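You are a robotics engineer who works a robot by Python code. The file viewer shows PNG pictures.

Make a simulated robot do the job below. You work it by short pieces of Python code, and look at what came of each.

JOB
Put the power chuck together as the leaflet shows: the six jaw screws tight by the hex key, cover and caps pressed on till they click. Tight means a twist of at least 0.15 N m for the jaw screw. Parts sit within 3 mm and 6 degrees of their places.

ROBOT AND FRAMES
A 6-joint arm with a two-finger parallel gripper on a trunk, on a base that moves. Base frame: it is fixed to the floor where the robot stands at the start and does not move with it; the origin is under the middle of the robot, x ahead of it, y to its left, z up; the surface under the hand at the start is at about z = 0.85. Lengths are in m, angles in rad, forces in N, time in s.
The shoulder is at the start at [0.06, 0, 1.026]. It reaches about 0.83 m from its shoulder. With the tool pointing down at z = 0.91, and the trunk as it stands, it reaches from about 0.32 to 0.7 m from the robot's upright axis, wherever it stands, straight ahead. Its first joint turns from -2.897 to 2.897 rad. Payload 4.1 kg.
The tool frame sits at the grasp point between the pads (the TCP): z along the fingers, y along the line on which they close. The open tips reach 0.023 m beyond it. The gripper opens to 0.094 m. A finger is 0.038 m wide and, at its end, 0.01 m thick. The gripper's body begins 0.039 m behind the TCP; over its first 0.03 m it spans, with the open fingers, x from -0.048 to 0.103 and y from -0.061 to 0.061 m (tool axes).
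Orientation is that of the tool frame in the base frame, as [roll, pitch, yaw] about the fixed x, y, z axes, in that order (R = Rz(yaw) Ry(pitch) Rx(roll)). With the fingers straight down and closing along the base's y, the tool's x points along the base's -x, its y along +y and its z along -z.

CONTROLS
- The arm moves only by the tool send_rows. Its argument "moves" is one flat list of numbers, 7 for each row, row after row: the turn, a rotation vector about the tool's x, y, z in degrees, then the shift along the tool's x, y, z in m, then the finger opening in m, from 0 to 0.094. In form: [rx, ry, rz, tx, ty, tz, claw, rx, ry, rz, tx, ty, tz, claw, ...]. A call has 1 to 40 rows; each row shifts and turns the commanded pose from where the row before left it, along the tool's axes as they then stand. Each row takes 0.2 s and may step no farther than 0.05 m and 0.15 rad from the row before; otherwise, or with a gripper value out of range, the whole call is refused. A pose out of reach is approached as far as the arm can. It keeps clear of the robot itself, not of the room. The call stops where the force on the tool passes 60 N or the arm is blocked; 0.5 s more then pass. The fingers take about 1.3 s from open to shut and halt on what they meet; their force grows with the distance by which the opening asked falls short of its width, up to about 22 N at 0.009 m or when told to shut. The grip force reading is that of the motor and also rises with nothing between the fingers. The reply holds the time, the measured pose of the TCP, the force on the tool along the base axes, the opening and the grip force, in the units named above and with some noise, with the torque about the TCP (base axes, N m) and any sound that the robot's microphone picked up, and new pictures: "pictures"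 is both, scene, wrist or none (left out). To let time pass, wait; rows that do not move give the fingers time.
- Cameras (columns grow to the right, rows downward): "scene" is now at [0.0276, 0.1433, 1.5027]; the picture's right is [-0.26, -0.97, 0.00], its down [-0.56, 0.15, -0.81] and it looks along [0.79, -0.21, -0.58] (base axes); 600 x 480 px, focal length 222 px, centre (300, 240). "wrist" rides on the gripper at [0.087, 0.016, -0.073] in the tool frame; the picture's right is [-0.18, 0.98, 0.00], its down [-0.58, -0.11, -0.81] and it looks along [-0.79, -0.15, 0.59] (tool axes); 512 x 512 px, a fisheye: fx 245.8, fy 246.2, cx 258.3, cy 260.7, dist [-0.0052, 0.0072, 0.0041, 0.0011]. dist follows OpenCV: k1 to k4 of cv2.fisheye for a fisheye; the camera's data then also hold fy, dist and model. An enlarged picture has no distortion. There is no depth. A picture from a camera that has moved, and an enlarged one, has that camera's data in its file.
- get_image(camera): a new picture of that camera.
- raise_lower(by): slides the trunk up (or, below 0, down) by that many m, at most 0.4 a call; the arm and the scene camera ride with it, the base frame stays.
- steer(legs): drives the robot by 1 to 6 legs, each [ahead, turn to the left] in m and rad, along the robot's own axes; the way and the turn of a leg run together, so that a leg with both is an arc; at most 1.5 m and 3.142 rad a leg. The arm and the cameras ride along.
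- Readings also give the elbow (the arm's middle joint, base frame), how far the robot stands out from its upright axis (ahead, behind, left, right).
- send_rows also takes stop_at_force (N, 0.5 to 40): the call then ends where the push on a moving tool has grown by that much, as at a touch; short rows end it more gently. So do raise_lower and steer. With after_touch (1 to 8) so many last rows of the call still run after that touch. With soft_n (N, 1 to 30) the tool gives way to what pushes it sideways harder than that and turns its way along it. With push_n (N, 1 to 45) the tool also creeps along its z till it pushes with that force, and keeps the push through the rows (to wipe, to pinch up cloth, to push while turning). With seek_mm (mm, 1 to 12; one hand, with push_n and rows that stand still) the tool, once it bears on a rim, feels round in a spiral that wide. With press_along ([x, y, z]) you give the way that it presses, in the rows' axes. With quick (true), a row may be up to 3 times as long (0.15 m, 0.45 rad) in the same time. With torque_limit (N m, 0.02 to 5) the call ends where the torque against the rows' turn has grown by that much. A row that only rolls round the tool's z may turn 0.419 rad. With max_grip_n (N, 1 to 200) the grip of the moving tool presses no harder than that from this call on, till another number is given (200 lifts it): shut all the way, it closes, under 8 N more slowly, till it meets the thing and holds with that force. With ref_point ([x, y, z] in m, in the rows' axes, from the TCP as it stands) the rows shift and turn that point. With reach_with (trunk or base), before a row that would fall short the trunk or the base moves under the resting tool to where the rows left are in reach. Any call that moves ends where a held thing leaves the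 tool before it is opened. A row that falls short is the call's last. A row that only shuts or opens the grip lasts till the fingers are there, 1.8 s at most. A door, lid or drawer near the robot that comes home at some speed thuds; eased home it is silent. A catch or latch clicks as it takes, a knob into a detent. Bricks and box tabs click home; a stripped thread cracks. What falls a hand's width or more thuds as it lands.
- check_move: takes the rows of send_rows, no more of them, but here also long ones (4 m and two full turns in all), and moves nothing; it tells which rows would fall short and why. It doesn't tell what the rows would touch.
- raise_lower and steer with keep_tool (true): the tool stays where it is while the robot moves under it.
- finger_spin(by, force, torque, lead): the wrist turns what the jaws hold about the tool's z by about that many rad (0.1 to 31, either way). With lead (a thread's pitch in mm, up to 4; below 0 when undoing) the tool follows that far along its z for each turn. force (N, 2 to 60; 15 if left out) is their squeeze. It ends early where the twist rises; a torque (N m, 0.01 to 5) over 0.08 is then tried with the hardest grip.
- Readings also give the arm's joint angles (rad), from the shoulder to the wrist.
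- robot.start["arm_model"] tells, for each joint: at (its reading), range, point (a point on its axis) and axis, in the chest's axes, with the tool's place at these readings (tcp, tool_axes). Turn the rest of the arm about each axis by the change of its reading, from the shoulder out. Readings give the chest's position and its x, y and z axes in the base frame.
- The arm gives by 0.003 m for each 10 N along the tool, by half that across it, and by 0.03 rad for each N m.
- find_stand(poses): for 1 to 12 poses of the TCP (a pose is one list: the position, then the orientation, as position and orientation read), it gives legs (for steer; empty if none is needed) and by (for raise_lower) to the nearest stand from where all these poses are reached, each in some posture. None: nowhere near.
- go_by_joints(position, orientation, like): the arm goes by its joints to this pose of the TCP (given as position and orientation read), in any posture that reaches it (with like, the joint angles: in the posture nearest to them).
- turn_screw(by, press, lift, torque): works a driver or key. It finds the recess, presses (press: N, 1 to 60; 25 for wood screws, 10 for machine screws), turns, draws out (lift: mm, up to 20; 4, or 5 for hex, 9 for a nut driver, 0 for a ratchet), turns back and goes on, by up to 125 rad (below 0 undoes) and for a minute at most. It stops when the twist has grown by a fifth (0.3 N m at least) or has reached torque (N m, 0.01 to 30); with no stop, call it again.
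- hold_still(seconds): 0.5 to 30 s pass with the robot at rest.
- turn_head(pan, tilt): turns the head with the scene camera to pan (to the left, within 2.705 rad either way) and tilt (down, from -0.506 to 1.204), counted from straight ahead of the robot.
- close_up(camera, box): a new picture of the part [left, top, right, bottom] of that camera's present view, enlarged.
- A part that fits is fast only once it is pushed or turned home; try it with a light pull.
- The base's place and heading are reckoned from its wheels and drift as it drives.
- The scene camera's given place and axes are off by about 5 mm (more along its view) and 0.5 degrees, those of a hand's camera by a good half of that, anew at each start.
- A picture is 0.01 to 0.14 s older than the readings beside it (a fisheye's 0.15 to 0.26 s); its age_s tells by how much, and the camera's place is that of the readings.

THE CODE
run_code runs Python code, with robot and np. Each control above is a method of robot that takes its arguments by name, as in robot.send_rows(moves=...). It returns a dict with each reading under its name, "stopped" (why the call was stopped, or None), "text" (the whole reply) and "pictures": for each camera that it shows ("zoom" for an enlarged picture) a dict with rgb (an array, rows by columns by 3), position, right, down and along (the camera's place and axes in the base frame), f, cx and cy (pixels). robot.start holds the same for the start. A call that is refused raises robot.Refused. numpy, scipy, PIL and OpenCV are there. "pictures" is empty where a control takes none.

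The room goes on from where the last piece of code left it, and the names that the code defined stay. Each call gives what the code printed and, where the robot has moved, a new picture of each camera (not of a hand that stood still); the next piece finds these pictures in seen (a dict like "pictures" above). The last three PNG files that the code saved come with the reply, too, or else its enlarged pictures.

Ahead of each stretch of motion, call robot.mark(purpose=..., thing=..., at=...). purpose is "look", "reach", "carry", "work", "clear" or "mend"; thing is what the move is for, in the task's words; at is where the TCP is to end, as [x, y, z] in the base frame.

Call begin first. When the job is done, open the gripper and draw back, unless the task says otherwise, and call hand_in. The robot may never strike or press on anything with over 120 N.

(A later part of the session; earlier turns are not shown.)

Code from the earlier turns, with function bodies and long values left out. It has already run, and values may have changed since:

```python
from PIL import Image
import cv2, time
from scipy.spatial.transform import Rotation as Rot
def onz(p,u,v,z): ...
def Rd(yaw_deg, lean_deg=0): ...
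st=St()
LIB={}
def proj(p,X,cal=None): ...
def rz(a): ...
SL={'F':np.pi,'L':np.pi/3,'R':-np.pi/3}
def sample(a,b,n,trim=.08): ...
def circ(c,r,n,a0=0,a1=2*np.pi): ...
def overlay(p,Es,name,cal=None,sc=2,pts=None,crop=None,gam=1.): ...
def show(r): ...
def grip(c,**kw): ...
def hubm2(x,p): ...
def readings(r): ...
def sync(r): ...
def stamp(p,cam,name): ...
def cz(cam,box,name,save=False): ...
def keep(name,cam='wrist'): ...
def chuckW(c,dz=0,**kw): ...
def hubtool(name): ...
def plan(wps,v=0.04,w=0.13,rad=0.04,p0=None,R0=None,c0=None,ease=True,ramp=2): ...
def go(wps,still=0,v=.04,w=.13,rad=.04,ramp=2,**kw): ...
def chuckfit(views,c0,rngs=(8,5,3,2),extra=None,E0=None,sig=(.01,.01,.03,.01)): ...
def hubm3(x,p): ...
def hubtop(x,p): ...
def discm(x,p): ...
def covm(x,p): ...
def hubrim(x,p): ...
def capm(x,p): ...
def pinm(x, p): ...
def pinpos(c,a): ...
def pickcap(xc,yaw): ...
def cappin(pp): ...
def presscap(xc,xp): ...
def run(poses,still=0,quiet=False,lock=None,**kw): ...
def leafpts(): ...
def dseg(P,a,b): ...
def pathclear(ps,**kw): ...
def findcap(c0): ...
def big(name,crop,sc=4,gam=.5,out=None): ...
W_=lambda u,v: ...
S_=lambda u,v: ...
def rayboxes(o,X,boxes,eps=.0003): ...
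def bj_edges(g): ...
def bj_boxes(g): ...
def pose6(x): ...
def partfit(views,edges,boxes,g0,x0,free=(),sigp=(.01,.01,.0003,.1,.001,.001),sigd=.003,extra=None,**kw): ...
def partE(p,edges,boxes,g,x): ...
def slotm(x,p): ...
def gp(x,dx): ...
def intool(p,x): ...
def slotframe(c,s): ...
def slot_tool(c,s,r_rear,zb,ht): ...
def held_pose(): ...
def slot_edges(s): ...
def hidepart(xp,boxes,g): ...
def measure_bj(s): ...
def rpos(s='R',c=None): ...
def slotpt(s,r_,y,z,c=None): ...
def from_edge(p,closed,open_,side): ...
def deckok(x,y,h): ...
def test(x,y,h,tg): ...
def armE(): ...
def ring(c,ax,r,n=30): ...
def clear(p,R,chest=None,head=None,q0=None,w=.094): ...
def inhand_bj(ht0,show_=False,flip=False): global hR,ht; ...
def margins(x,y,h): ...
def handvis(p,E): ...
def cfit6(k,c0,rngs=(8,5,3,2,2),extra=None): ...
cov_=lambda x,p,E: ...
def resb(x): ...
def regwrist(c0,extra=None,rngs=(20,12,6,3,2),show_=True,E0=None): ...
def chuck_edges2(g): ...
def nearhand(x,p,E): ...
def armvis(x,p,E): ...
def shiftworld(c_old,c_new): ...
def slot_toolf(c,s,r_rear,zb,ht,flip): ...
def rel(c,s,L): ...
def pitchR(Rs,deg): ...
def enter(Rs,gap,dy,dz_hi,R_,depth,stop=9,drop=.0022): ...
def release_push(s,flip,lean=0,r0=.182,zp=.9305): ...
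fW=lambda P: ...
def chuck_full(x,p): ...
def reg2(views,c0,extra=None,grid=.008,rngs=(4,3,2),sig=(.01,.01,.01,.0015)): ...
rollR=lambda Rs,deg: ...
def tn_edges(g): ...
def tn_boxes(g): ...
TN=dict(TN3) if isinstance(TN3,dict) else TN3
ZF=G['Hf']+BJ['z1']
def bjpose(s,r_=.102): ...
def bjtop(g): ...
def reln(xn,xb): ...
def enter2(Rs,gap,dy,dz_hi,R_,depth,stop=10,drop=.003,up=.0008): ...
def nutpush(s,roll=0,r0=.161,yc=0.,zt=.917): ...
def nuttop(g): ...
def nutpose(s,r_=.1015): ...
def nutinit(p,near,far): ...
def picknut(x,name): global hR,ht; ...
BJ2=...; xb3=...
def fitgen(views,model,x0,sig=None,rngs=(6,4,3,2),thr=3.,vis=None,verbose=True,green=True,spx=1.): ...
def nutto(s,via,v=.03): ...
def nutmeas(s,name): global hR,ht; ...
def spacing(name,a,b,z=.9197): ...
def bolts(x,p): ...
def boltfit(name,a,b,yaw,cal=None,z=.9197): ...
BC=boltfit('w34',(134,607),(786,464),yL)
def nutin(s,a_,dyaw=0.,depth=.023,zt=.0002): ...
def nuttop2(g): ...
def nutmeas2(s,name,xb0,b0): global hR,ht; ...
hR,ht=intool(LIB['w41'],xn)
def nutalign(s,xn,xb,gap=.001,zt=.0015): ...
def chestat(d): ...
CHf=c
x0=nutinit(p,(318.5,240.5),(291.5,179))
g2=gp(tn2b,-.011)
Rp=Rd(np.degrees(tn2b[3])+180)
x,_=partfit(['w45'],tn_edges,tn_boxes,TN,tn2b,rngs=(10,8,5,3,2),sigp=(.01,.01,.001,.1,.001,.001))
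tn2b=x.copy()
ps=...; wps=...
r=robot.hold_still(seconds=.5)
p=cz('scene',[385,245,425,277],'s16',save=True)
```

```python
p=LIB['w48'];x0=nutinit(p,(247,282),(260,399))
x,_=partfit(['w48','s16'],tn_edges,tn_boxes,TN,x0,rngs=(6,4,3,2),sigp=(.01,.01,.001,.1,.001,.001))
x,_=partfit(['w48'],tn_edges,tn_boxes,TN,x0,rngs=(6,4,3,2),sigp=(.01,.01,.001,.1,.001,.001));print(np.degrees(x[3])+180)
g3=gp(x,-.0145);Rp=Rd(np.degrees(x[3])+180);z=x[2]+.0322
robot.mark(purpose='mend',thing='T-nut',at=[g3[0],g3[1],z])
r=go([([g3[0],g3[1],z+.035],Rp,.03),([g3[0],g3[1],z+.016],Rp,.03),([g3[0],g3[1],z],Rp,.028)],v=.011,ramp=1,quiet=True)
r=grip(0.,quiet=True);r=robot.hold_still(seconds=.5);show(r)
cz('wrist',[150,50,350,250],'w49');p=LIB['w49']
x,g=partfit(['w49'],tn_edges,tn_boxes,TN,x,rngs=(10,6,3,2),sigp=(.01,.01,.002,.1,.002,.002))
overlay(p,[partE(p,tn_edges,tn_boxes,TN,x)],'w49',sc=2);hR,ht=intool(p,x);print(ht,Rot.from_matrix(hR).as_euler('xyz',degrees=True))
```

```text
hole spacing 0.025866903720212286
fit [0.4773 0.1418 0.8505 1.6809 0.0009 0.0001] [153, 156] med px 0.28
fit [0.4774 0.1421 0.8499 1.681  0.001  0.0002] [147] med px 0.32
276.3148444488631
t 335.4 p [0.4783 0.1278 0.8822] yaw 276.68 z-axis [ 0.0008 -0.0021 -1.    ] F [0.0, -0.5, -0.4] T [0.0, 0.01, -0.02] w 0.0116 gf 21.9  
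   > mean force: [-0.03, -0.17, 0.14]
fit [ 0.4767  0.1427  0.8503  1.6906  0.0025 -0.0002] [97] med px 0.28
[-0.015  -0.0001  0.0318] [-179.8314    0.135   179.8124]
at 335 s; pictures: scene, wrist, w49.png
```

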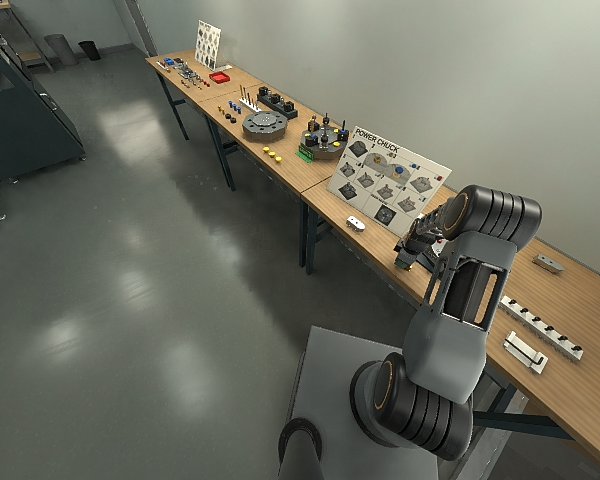

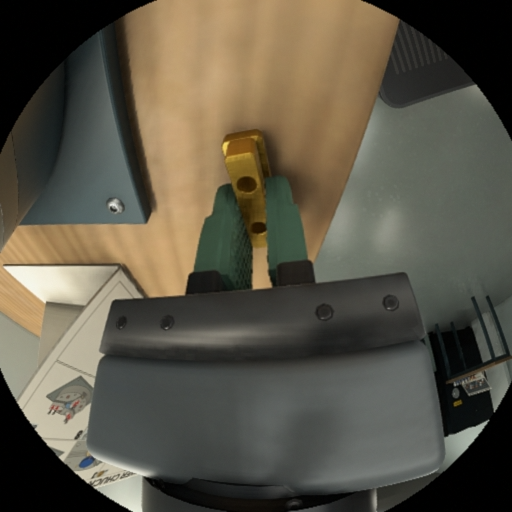

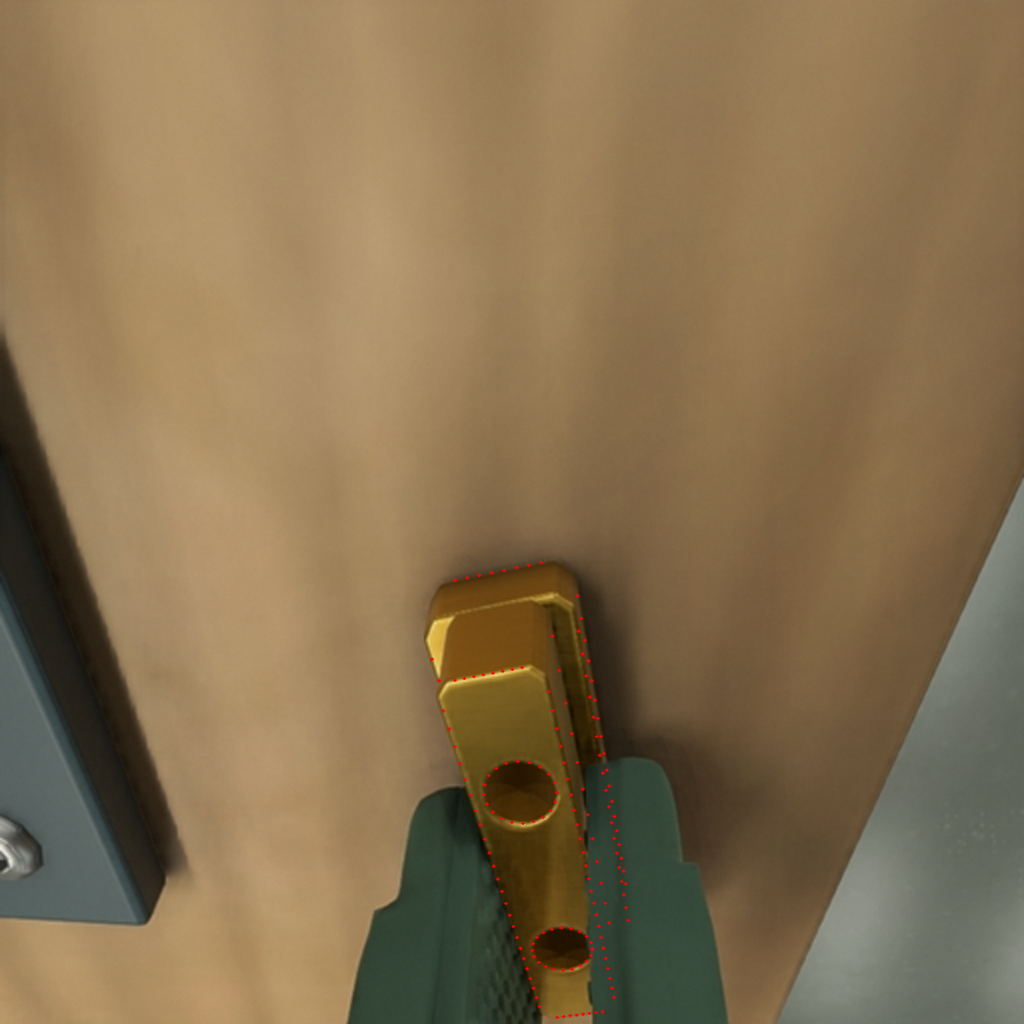

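```python
pR,RR=slot_toolf(CHf,'F',.1015+.004+TN['L'],ZF+.0015,ht,False);Rs=slotframe(CHf,'F')[0]
wps=[(st.cp+[0,0,.016],),([.484,.06,.925],Rd(318)),(pR+Rs@[.008,-.008,0],Rd(346)),(pR,RR)]
ps=plan(wps,v=.015,w=.09,rad=.02,ramp=2)
print('nose r',min(np.linalg.norm((p+R@[.041,0,0])[:2]-CHf[:2]) for p,R,c in ps),len(ps))
robot.mark(purpose='carry',thing='T-nut',at=list(slotpt('F',.125,0,pR[2])))
r=run(ps,still=3)
bF0=np.r_[slotpt('F',.0745,0,.9197),CHf[2]+SL['F']]
if not r['stopped']: xn,xb,(a,b)=nutmeas2('F','w50',bjpose('F',.1015),bF0)
```

```text
nose r 0.10469568136569232 18
t 339.7 p [0.4992 0.0155 0.9514] yaw 351.58 z-axis [-0.0049 -0.0013 -1.    ] F [0.2, -0.1, -0.7] T [-0.01, 0.01, -0.01] w 0.0116 gf 22.1  
   > mean force: [-0.29, -0.14, -1.43]
   cam-cmd [-0.7  0.8 -0.4] tcp-cmd [0.5 1.  0.9] deg [-0.07  0.28  0.14] q [0.424, 0.696, 0.0, 1.773, -0.003, 0.675, -2.918] chest z 1.1528
fit [ 0.484   0.018   0.9194  2.9996  0.0045 -0.0097] [82, 46] med px 0.26
[-0.0152 -0.0003  0.0321] [-179.8557    0.2897  179.7159]
fit [0.5685 0.0048 0.9197 2.9924 0.0473 0.0047] [77] med px 0.4
[0.5685 0.0048 0.9197 2.9924] 0.03172792713200234
fit [ 0.5404  0.0093  0.8969  2.9961 -0.     -0.0005] [121] med px 0.28
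nut lead [ 1.89 -0.6   0.26] rear [57.05 -0.41  0.77]
at 340 s; pictures: scene, wrist, a.png, c.png
```

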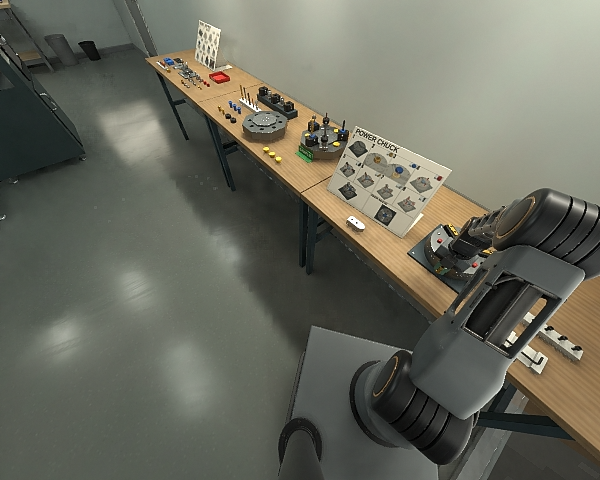

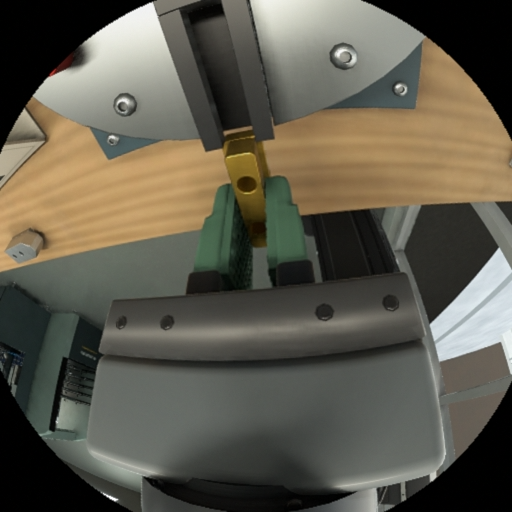

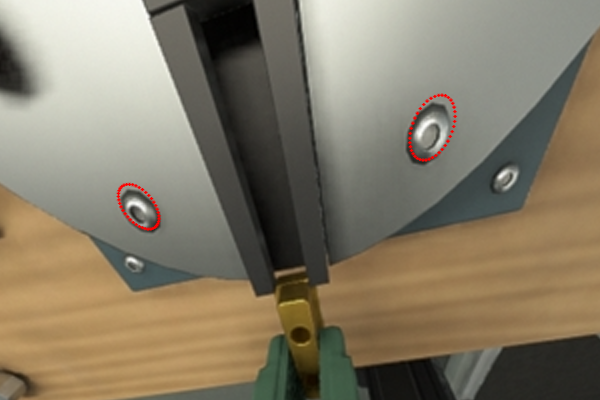

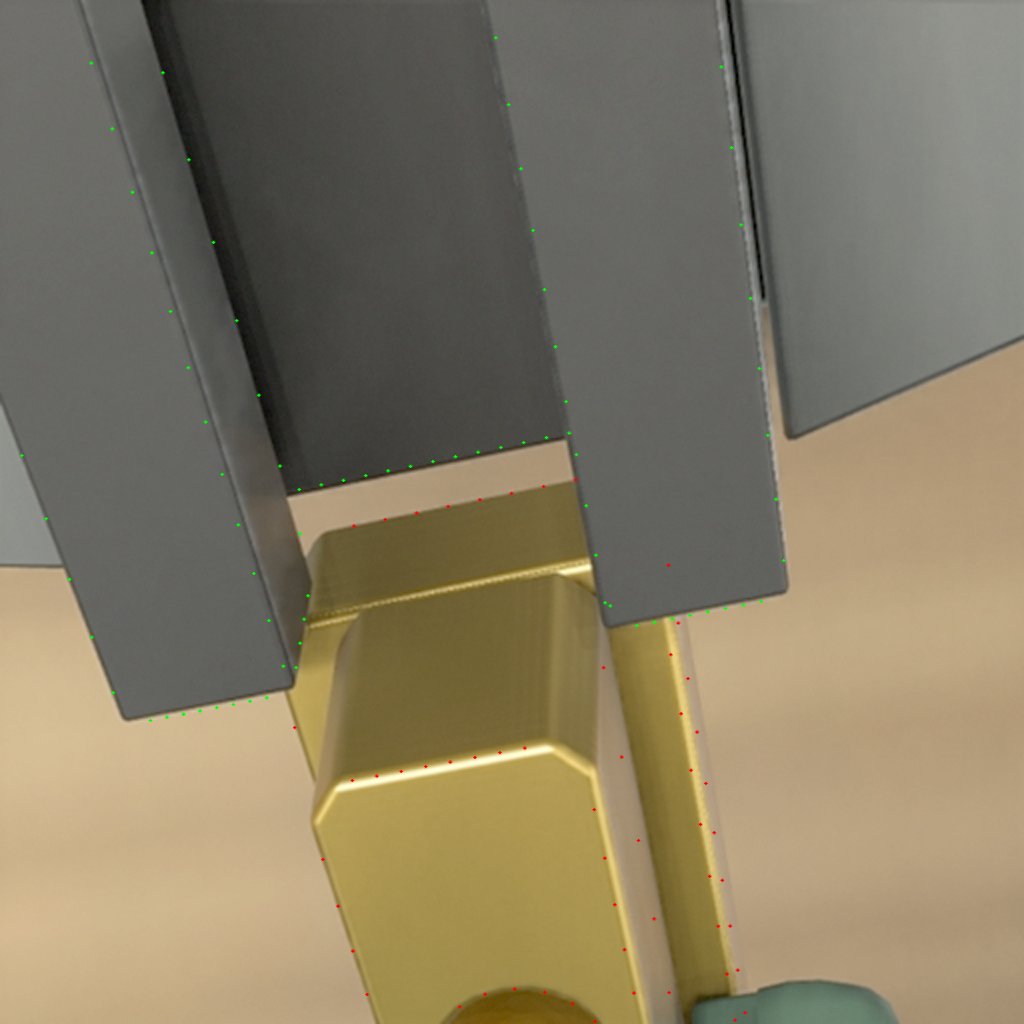

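```python
p=LIB['w50b'];b50=boltfit('w50b',(100*2+140,50*2+211),(100*2+429,50*2+134),CHf[2]+np.pi,BC);print(b50,p['tp'][2]-b50[2])
xb,g=partfit(['w50'],bjtop,bj_boxes,BJ2,np.r_[xb[:2],b50[2]-.9197+xb3[2],xb[3],0,0],rngs=(6,3,2),sigp=(.01,.01,.00003,.1,.001,.001),thr=1.5);a,b=reln(xn,xb)
hR,ht=intool(LIB['w50'],xn)
tgt,R_,Rs=nutalign('F',xn,xb,gap=.0008,zt=.0015);print((tgt-st.cp)@Rs,Rot.from_matrix(R_@st.cR.T).as_rotvec(degrees=True)@Rs)
robot.mark(purpose='work',thing='T-nut',at=list(tgt+Rs@[-.02,0,0]))
r=run([(tgt,R_,0.)],quiet=True);c0p=st.cp.copy()
ax=list(map(float,R_.T@(-Rs[:,0])))
ps=[(tgt,R_,0.)]*2+[(tgt+[0,0,-.0002*i],R_,0.) for i in range(1,10)]
r=run(ps,push_n=3,press_along=ax);print((st.m-c0p)@Rs)
p=cz('wrist',[205,95,290,180],'w51z');big('w51z',(0,0,512,512),2,.6)
```

```text
fit [0.5676 0.0056 0.9197 2.9947 0.0469 0.0058] [76] med px 0.2
[0.5674 0.0058 0.9187 2.9947] 0.03271829295098472
fit [ 0.54    0.0096  0.896   2.9946 -0.0003 -0.0002] [126] med px 0.44
nut lead [ 1.41 -0.37  1.25] rear [56.58 -0.09  1.77]
[-0.0003  0.0003 -0.0001] [-0.2568  0.5554 -0.288 ]
t 342.7 p [0.5019 0.0141 0.949 ] yaw 351.10 z-axis [ 0.0062  0.0074 -1.    ] F [-1.7, 1.2, -0.4] T [0.02, -0.04, 0.04] w 0.0116 gf 21.8  
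   cam-cmd [ 2.2 -1.2 -0.5] tcp-cmd [ 2.9 -0.9 -0.6] deg [ 0.27  0.15 -0.09] q [0.429, 0.7, 0.0, 1.77, 0.009, 0.665, -2.927] chest z 1.1528
[-0.0027  0.0007 -0.0023]
at 343 s; pictures: scene, wrist, w51z.png
```

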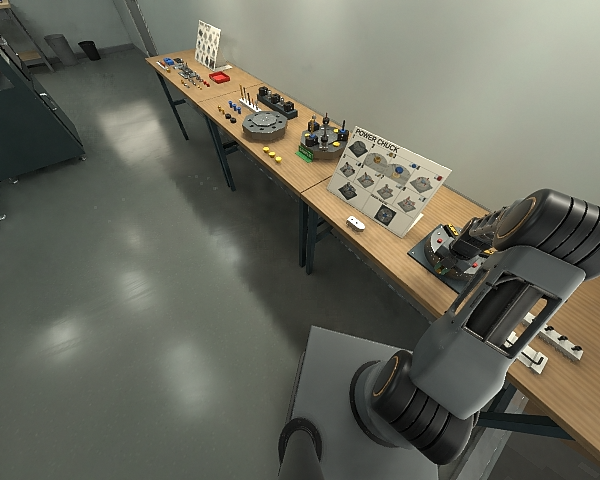

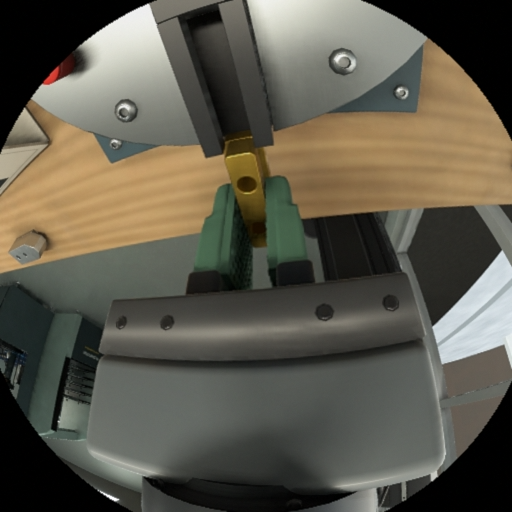

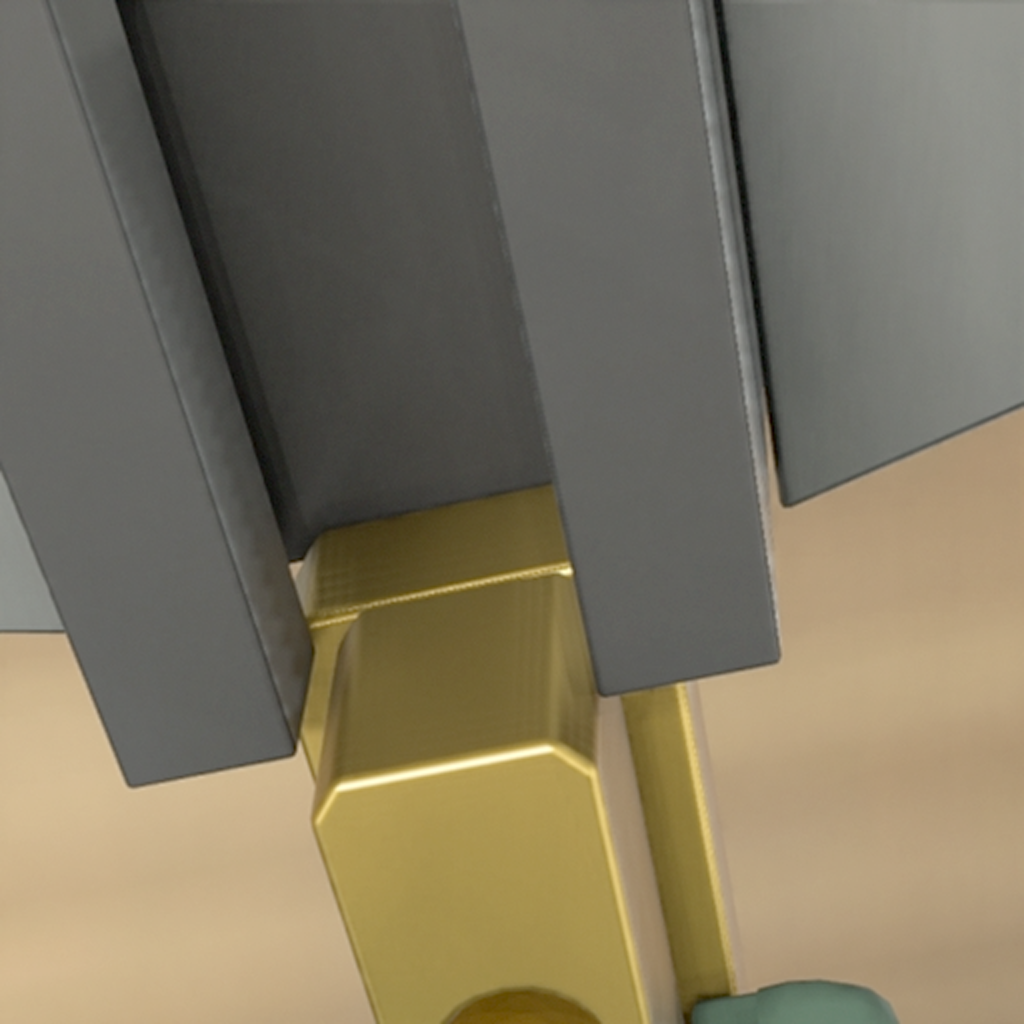

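```python
c0p=st.cp.copy();d=st.cp+Rs@[-.004,-.0003,.0002];e=d+Rs@[-.014,0,0]
r=run(plan([(d,)],v=.001,ramp=0)+plan([(e,)],p0=d,v=.002,ramp=0),stop_at_force=8)
adv=-((st.m-c0p)@Rs)[0];print(adv,rpos('F'))
if adv>.014:
    yc=((xb[:3]-slotframe(CHf,'F')[1])@slotframe(CHf,'F')[0])[1];print(yc)
    r=nutpush('F',0,r0=rpos('F')[0]+.015+.019+.004,yc=yc)
    r=robot.hold_still(seconds=.5);show(r)
cz('wrist',[140,30,380,270],'w52');big('w52',(0,0,512,512),2,.6)
```

```text
t 345.4 p [0.5198 0.0117 0.9492] yaw 350.92 z-axis [ 0.0039  0.0073 -1.    ] F [-0.8, 0.3, 0.4] T [-0.02, -0.03, -0.01] w 0.0116 gf 21.8  
   cam-cmd [0.  0.9 0.5] tcp-cmd [0.2 0.6 0.2] deg [ 0.27  0.28 -0.27] q [0.436, 0.742, 0.0, 1.689, 0.009, 0.705, -2.93] chest z 1.1528
0.01800729237144843 [ 0.1248 -0.0004  0.95  ]
-0.0005803391175539246
min clearance (0.155, 'hand') ik err 0.0 end q [ 0.42  0.68  0.    1.84  0.    0.61 -2.91]
t 351.8 p [0.5217 0.0125 0.9405] yaw 351.47 z-axis [-0.0045  0.0014 -1.    ] F [-0.1, -0.1, -1.1] T [-0.01, 0.01, 0.02] w 0.0018 gf 0.1 STOP: stopped in row 13: the force on the tool changed by as much as was asked; the commanded pose now lies on the row's line, as far along as the tool got
   cam-cmd [-7.4 -0.1 -0.4] tcp-cmd [-4.9  0.5  2. ] deg [0.04 0.27 0.02] q [0.436, 0.77, 0.0, 1.67, -0.002, 0.705, -2.93] chest z 1.1528
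[0.1231 0.0001 0.9418]
t 352.3 p [0.5217 0.0125 0.9405] yaw 351.47 z-axis [-0.0045  0.0014 -1.    ] F [0.3, -0.2, -0.2] T [0.03, 0.0, 0.0] w 0.0018 gf 0.1  
   > mean force: [-0.04, 0.06, 0.01]
at 352 s; pictures: scene, wrist, w52.png
```

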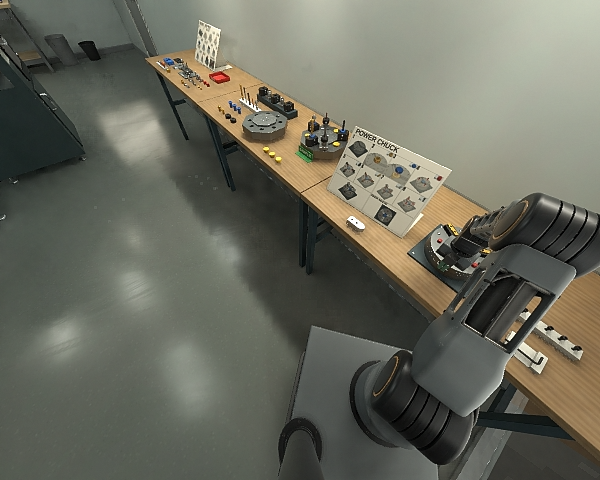

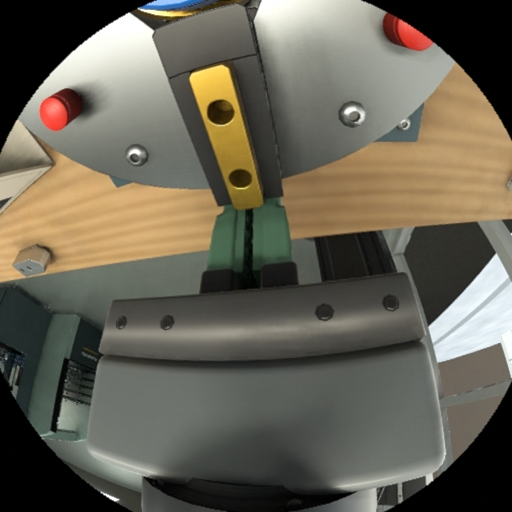

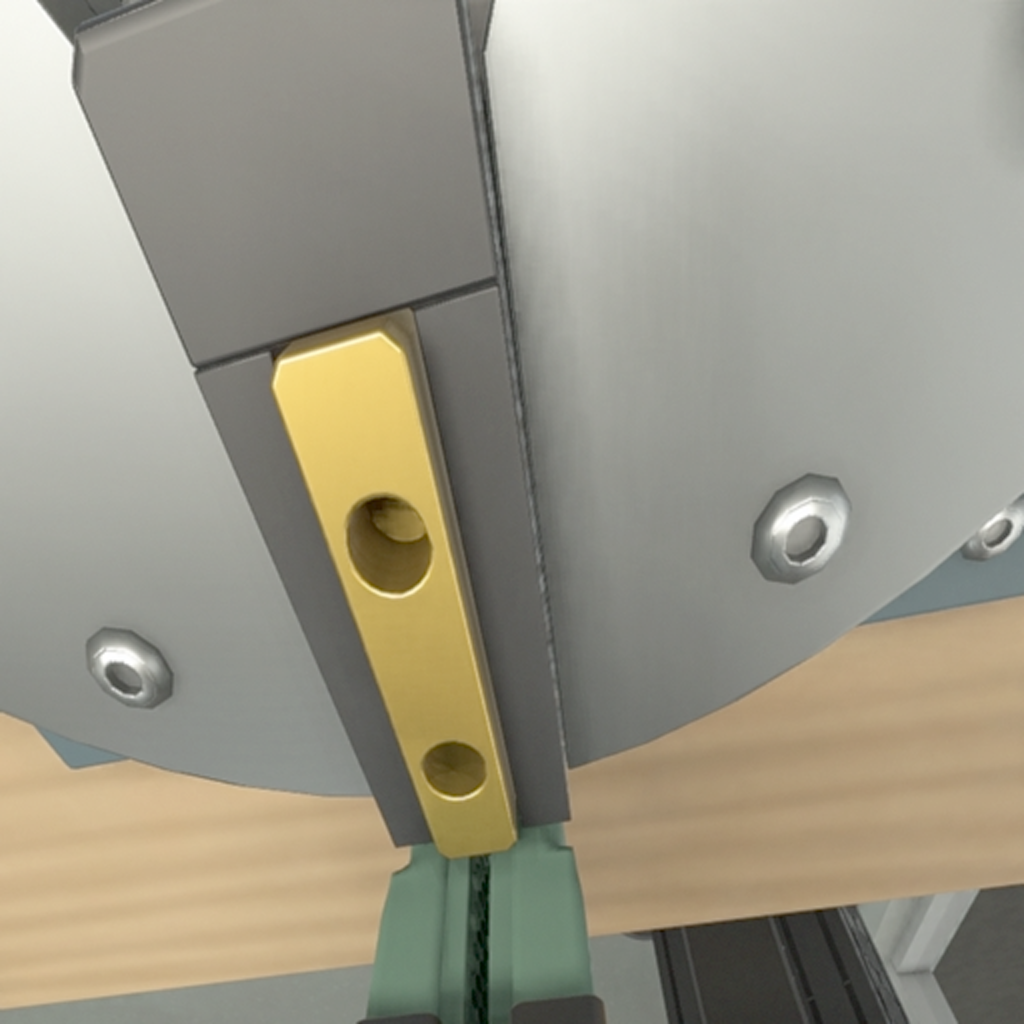

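```python
sync(r);cz('wrist',[140,30,380,270],'w52');p=cz('wrist',[90,10,390,310],'w52b')
A=proj(p,bolts(np.r_[b50,BC[4:]],0)[:,:3]);b52=boltfit('w52b',A[:40].mean(0)*2,A[40:].mean(0)*2,b50[3],BC);print(b52)
xnF,_=partfit(['w52'],nuttop,tn_boxes,TN,nutpose('F',.1025),rngs=(12,6,3,2),sigp=(.01,.01,.002,.1,.002,.002));print('nut vs bolts',(xnF[:3]-b52[:3])@rz(b52[3]))
def tj_edges(g):
    L,a,H,ln,an,hr,gs=[g[k] for k in ('L','a','H','ln','an','hr','gs')];E=[]
    for k in (1,-1):
        E+=[sample([0,k*a,H],[-L+ln,k*a,H],26,.03),sample([-L+ln,k*a,H],[-L,k*an,H],10,.1),sample([0,k*a,0],[-L+ln,k*a,0],16,.03),sample([0,k*a,hr],[0,k*a,H],8,.1),
            sample([-L+ln,k*a,hr],[-L+ln,k*a,H],8,.1),sample([-L,k*an,hr],[-L,k*an,H],8,.1),sample([-L+ln,k*a,hr],[-L,k*an,hr],8,.15),sample([0,k*a,0],[0,k*gs,0],6,.15),sample([0,k*gs,0],[0,k*gs,hr],3,.25)]
    E+=[sample([0,-a,H],[0,a,H],16,.05),sample([-L,-an,H],[-L,an,H],8,.1),sample([-L,-an,hr],[-L,an,hr],6,.1),sample([0,-gs,hr],[0,gs,hr],6,.1),circ([g['x1'],0,H],g['rh'],24),circ([g['x2'],0,H],g['rh'],24)]
    return np.vstack(E)
def tj_boxes(g):
    L,a,H,ln,an,hr,gs=[g[k] for k in ('L','a','H','ln','an','hr','gs')]
    B=[([-L+ln,-a,hr],[0,a,H]),([-L+ln,gs,0],[0,a,H]),([-L+ln,-a,0],[0,-gs,H])]
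    for t in np.linspace(0,1,8)[:-1]: B.append(([-L+ln*t,-(an+(a-an)*t),hr],[0,an+(a-an)*t,H]))
    return B
p=LIB['w36tj'];zt=.8503+.028
P=[onz(p,u/2,v/2,zt) for u,v in [(178,633),(395,560),(148,950),(281,925),(188,982),(222,975),(261,704),(233,841)]]
o=(P[0]+P[1])/2;d=P[6]-P[7];print('hole spacing',np.linalg.norm(d));yaw=np.arctan2(d[1],d[0]);print(np.round((np.array(P)-o)@rz(yaw),4),o,yaw)
Image.fromarray(cv2.resize(LIB['s15tj']['rgb'],None,fx=2,fy=2,interpolation=cv2.INTER_CUBIC)).save('a.png');big('w28tj',(0,0,512,512),2,.8)
```

```text
fit [0.5666 0.006  0.9197 3.0136 0.0472 0.0055] [63] med px 0.48
[0.5665 0.006  0.9194 3.0136]
fit [ 0.5415  0.0089  0.9178  2.9986 -0.0003  0.0006] [102] med px 0.52
nut vs bolts [ 0.0252  0.0003 -0.0017]
hole spacing 0.02596489299730716
[[ 0.0002  0.0158  0.    ]
 [-0.0002 -0.0158  0.    ]
 [-0.0658  0.0161  0.    ]
 [-0.0675 -0.0162  0.    ]
 [-0.0805  0.0044  0.    ]
 [-0.0806 -0.0045  0.    ]
 [-0.0147 -0.0001  0.    ]
 [-0.0406 -0.0001  0.    ]] [ 0.8503 -0.2559  0.8783] 1.5142445213230584
at 352 s; pictures: a.png, w28tj.png
```

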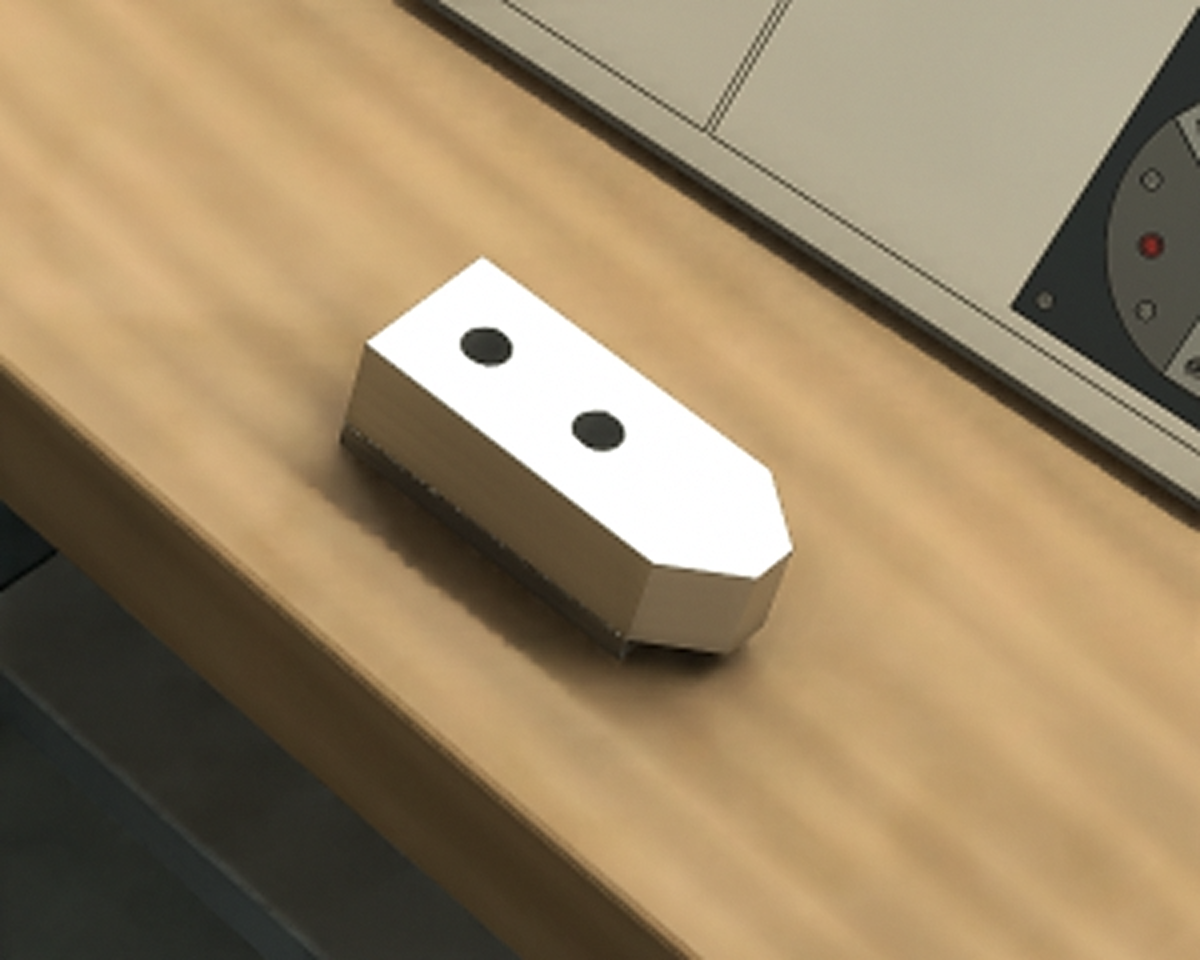

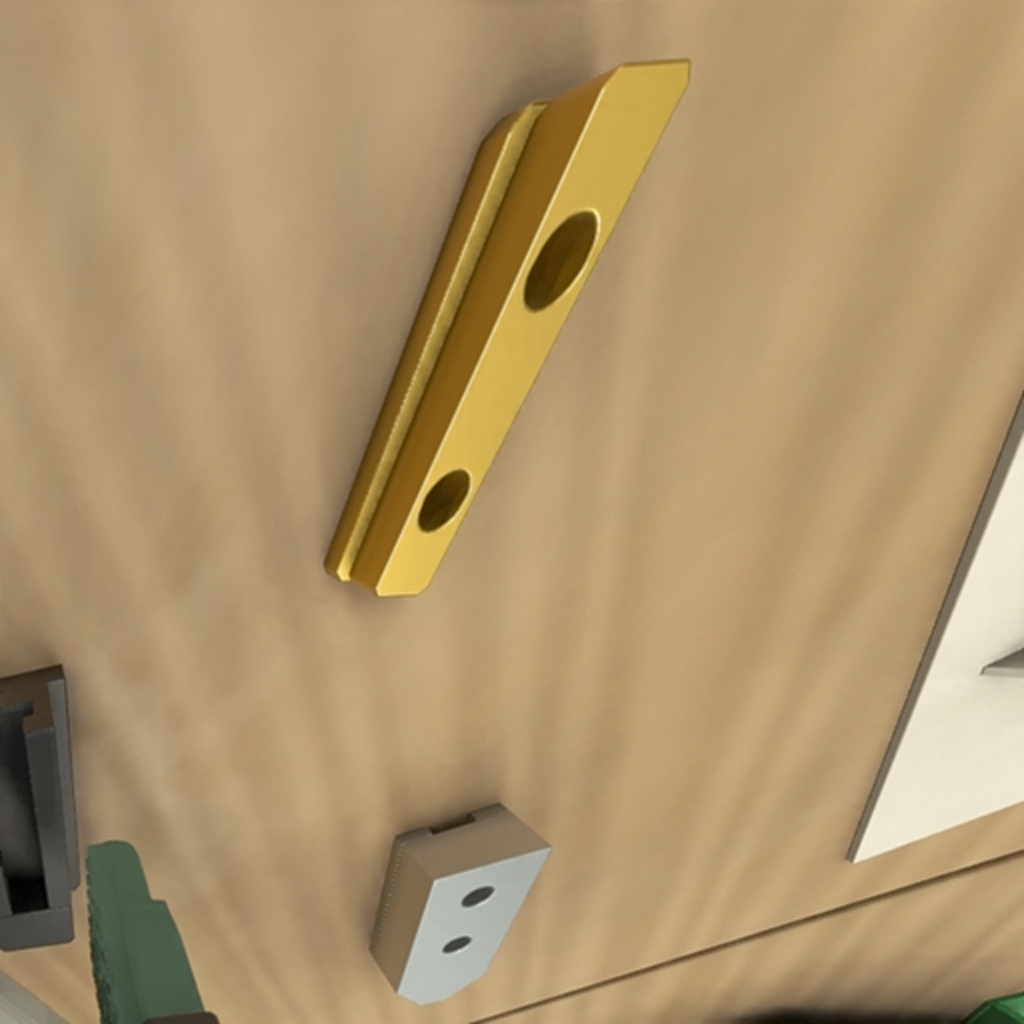

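```python
TJ=dict(L=.0805,a=.016,H=.028,ln=.014,an=.0045,hr=.005,gs=.0063,x1=-.0147,x2=-.0406,rh=.0044)
tj1,TJ=partfit(['w36tj'],tj_edges,tj_boxes,TJ,np.r_[o[:2],.8503,yaw,0,0],free=tuple(TJ),rngs=(6,4,3,2),sigp=(.01,.01,.00005,.1,.0005,.0005),sigd=.002,thr=2)
p=LIB['w36tj'];overlay(p,[partE(p,tj_edges,tj_boxes,TJ,tj1)],'a',sc=4,crop=(40,250,220,500))
def tjinit(p,h1,h2,z=None):
    z=.8503+TJ['H'] if z is None else z
    a=onz(p,*h1,z);b=onz(p,*h2,z);d=(a-b)/np.linalg.norm(a-b);print('hole spacing',np.linalg.norm(b-a));o=a-d*TJ['x1'];return np.array([o[0],o[1],z-TJ['H'],np.arctan2(d[1],d[0]),0,0])
p=LIB['s15tj'];tj2,g=partfit(['s15tj'],tj_edges,tj_boxes,TJ,tjinit(p,(243.5,173),(299,215)),free=tuple(TJ),rngs=(6,4,3,2),sigp=(.01,.01,.00005,.1,.0005,.0005),sigd=.002,thr=2)
overlay(p,[partE(p,tj_edges,tj_boxes,g,tj2)],'b',sc=4,crop=(150,110,420,350))
p=LIB['w28tj'];tj3,_=partfit(['w28tj'],tj_edges,tj_boxes,TJ,tjinit(p,(239,448),(228,472)),rngs=(6,4,3,2),sigp=(.01,.01,.0003,.1,.0005,.0005),thr=2)
overlay(p,[partE(p,tj_edges,tj_boxes,TJ,tj3)],'c',sc=6,crop=(170,390,290,512));print(np.degrees([tj1[3],tj2[3],tj3[3]]))
```

```text
fit [ 0.8504 -0.256   0.8503  1.5145 -0.     -0.      0.081   0.0158  0.0279  0.0139  0.0049  0.0063  0.0068 -0.0148 -0.0409  0.0045] [196] med px 0.03
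{'L': 81.03, 'a': 15.85, 'H': 27.88, 'ln': 13.94, 'an': 4.87, 'hr': 6.26, 'gs': 6.79, 'x1': -14.82, 'x2': -40.88, 'rh': 4.55}
hole spacing 0.025876951748759532
fit [ 0.5223  0.3979  0.8503  1.4634  0.      0.      0.0807  0.0159  0.028   0.0139  0.0048  0.0063  0.0068 -0.0147 -0.0408  0.0045] [190] med px 0.02
{'L': 80.67, 'a': 15.86, 'H': 27.99, 'ln': 13.94, 'an': 4.85, 'hr': 6.35, 'gs': 6.79, 'x1': -14.74, 'x2': -40.78, 'rh': 4.46}
hole spacing 0.025867766613111215
fit [ 0.9015  0.4373  0.8505 -2.0258 -0.      0.0001] [205] med px 0.24
[  86.7743   83.8483 -116.067 ]
at 352 s; pictures: a.png, b.png, c.png
```

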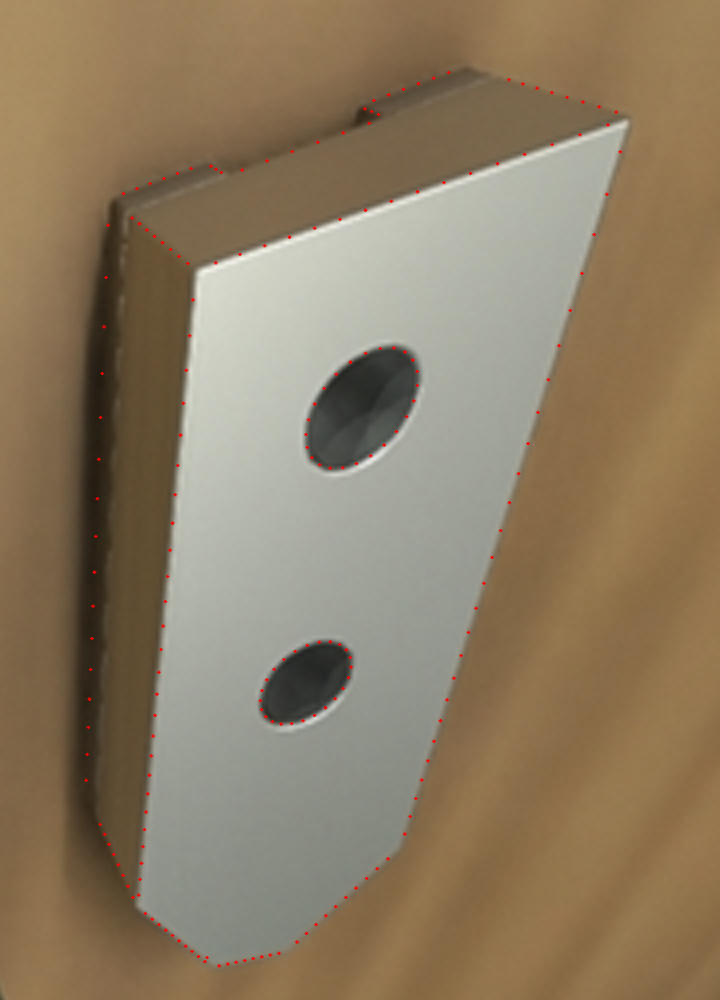

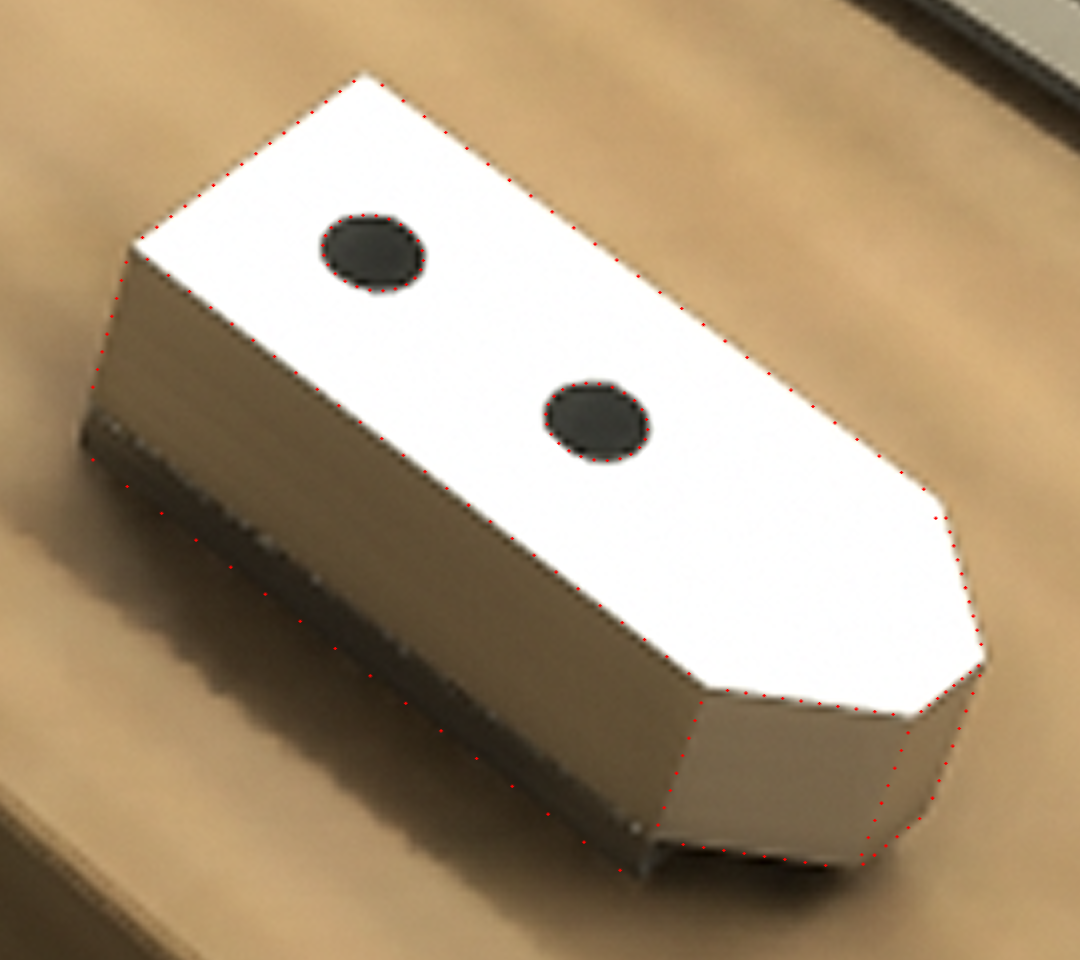

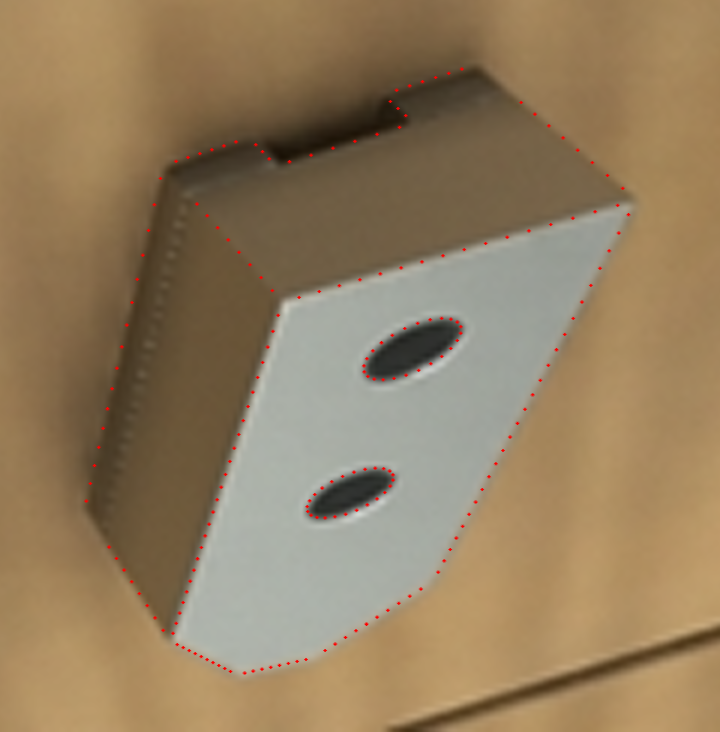

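```python
TJ.update(L=.0808,x1=-.01475,x2=-.0408,H=.0279)
g2=gp(tj2,-.037);Rp=Rd(np.degrees(tj2[3]));RsF=slotframe(CHf,'F')[0]
wps=[(st.cp+RsF@[.005,0,.008],),([.505,.03,.98],Rd(335),.01),([.485,.15,.985],Rd(250),.03),([.495,.27,.97],Rd(165),.05),([g2[0],g2[1]-.008,.935],Rd(92),.06),([g2[0],g2[1],.922],Rp,.06)]
ps=plan(wps,v=.03,w=.145,rad=.04,ramp=1);pathclear(ps);print(len(ps))
robot.mark(purpose='reach',thing='top jaw',at=[g2[0],g2[1],.876])
r=run(ps,still=2)
cz('wrist',[150,30,380,260],'w53');p=LIB['w53']
x,_=partfit(['w53'],tj_edges,tj_boxes,TJ,tj2,rngs=(12,8,5,3,2),sigp=(.01,.01,.001,.1,.001,.001),thr=2)
overlay(p,[partE(p,tj_edges,tj_boxes,TJ,x)],'w53',sc=2)
```

```text
min clearance (0.058, 'fing') ik err 0.0 end q [-0.16  1.19  0.    0.9   0.    1.05  2.34]
34
t 359.6 p [0.5189 0.3611 0.922 ] yaw 83.98 z-axis [ 0.0015 -0.0043 -1.    ] F [-0.2, 0.8, 0.4] T [-0.04, -0.01, 0.0] w 0.0596 gf 0.2  
   > mean force: [0.26, 0.56, 0.12]
   cam-cmd [ 0.6  0.4 -0.7] tcp-cmd [ 1.  -0.3  0.6] deg [-0.25 -0.09  0.14] q [-0.169, 1.197, 0.0, 0.888, -0.005, 1.056, 2.344] chest z 1.1528
fit [ 0.5222  0.3986  0.8506  1.4653 -0.0001 -0.0001] [207] med px 0.02
at 360 s; pictures: scene, wrist, w53.png
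```

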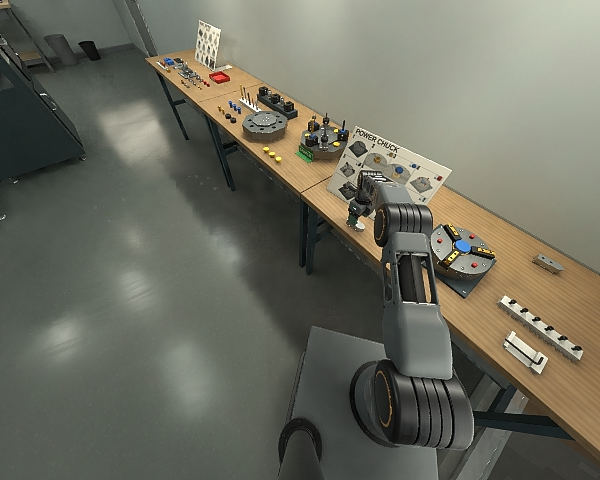

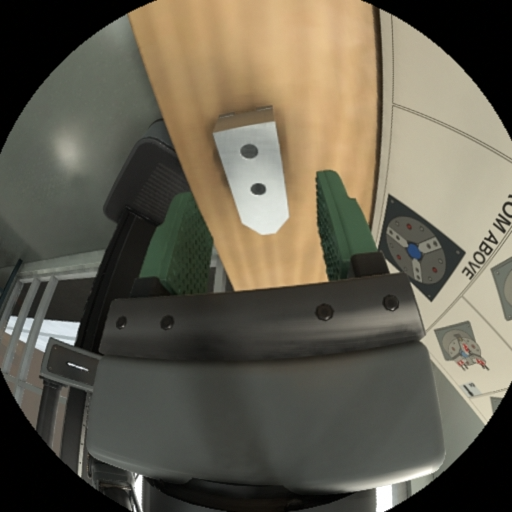

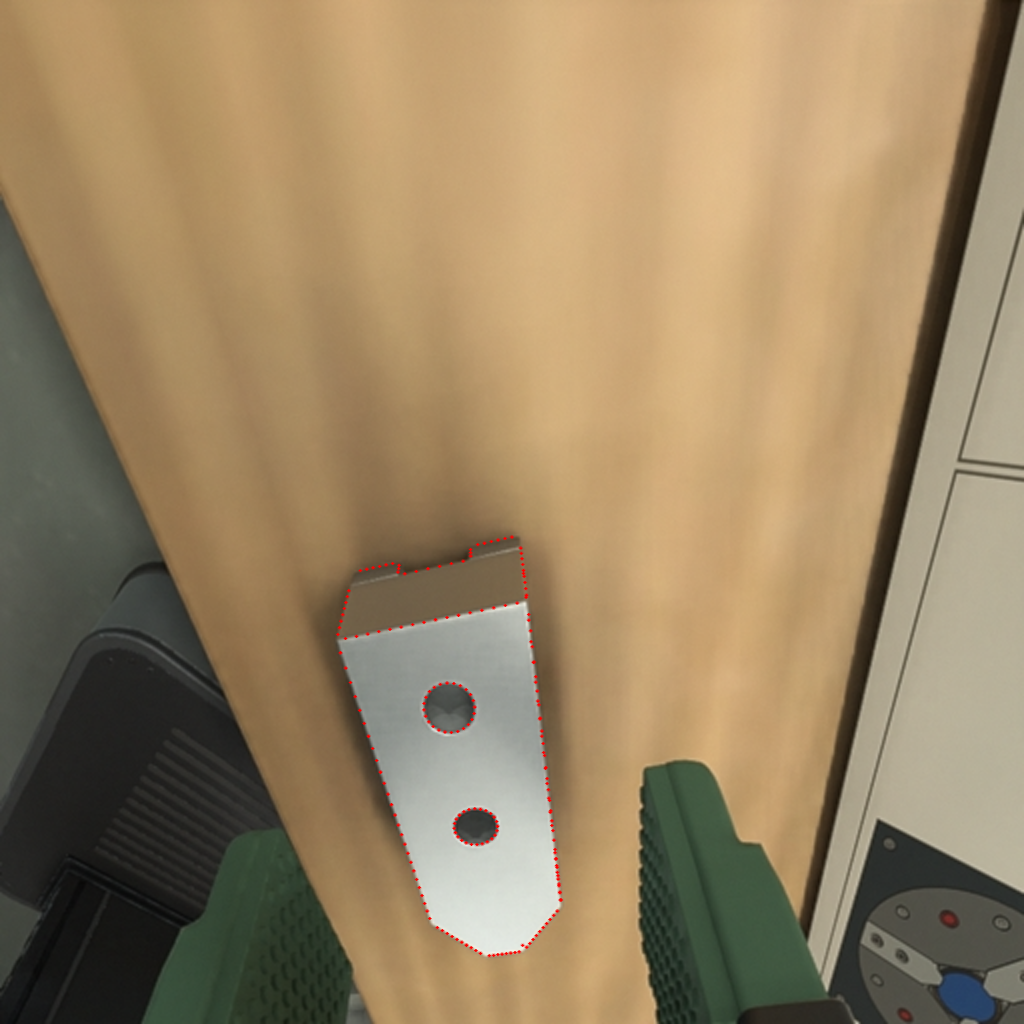

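```python
cz('wrist',[365,190,475,300],'above2');big('above2',(0,0,512,512),2,.7)
def picktj(x,name):
    global hR,ht
    g=gp(x,-.037);Rp=Rd(np.degrees(x[3]));z=x[2]+.0252
    r=go([([g[0],g[1],z+.022],Rp,.05),([g[0],g[1],z],Rp,.046)],v=.014,ramp=1,quiet=True)
    r=grip(0.,quiet=True);r=robot.hold_still(seconds=.5);show(r)
    cz('wrist',[150,80,350,280],name);p=LIB[name]
    x,g=partfit([name],tj_edges,tj_boxes,TJ,x,rngs=(10,6,3,2),sigp=(.01,.01,.002,.1,.003,.003),thr=2)
    overlay(p,[partE(p,tj_edges,tj_boxes,TJ,x)],name,sc=2);hR,ht=intool(p,x);print(ht,Rot.from_matrix(hR).as_euler('xyz',degrees=True))
    return r
r=picktj(x,'w54')
```

```text
t 362.6 p [0.519  0.3616 0.8757] yaw 84.13 z-axis [-0.0014 -0.0047 -1.    ] F [0.5, -0.2, 0.1] T [0.03, 0.03, 0.02] w 0.0322 gf 22.2  
   > mean force: [0.09, 0.16, 0.43]
fit [ 0.5227  0.3992  0.8505  1.4698 -0.0016 -0.0001] [112] med px 0.25
[ 0.0378 -0.0001  0.025 ] [179.8554   0.283   -0.0797]
at 363 s; pictures: scene, wrist, above2.png, w54.png
```

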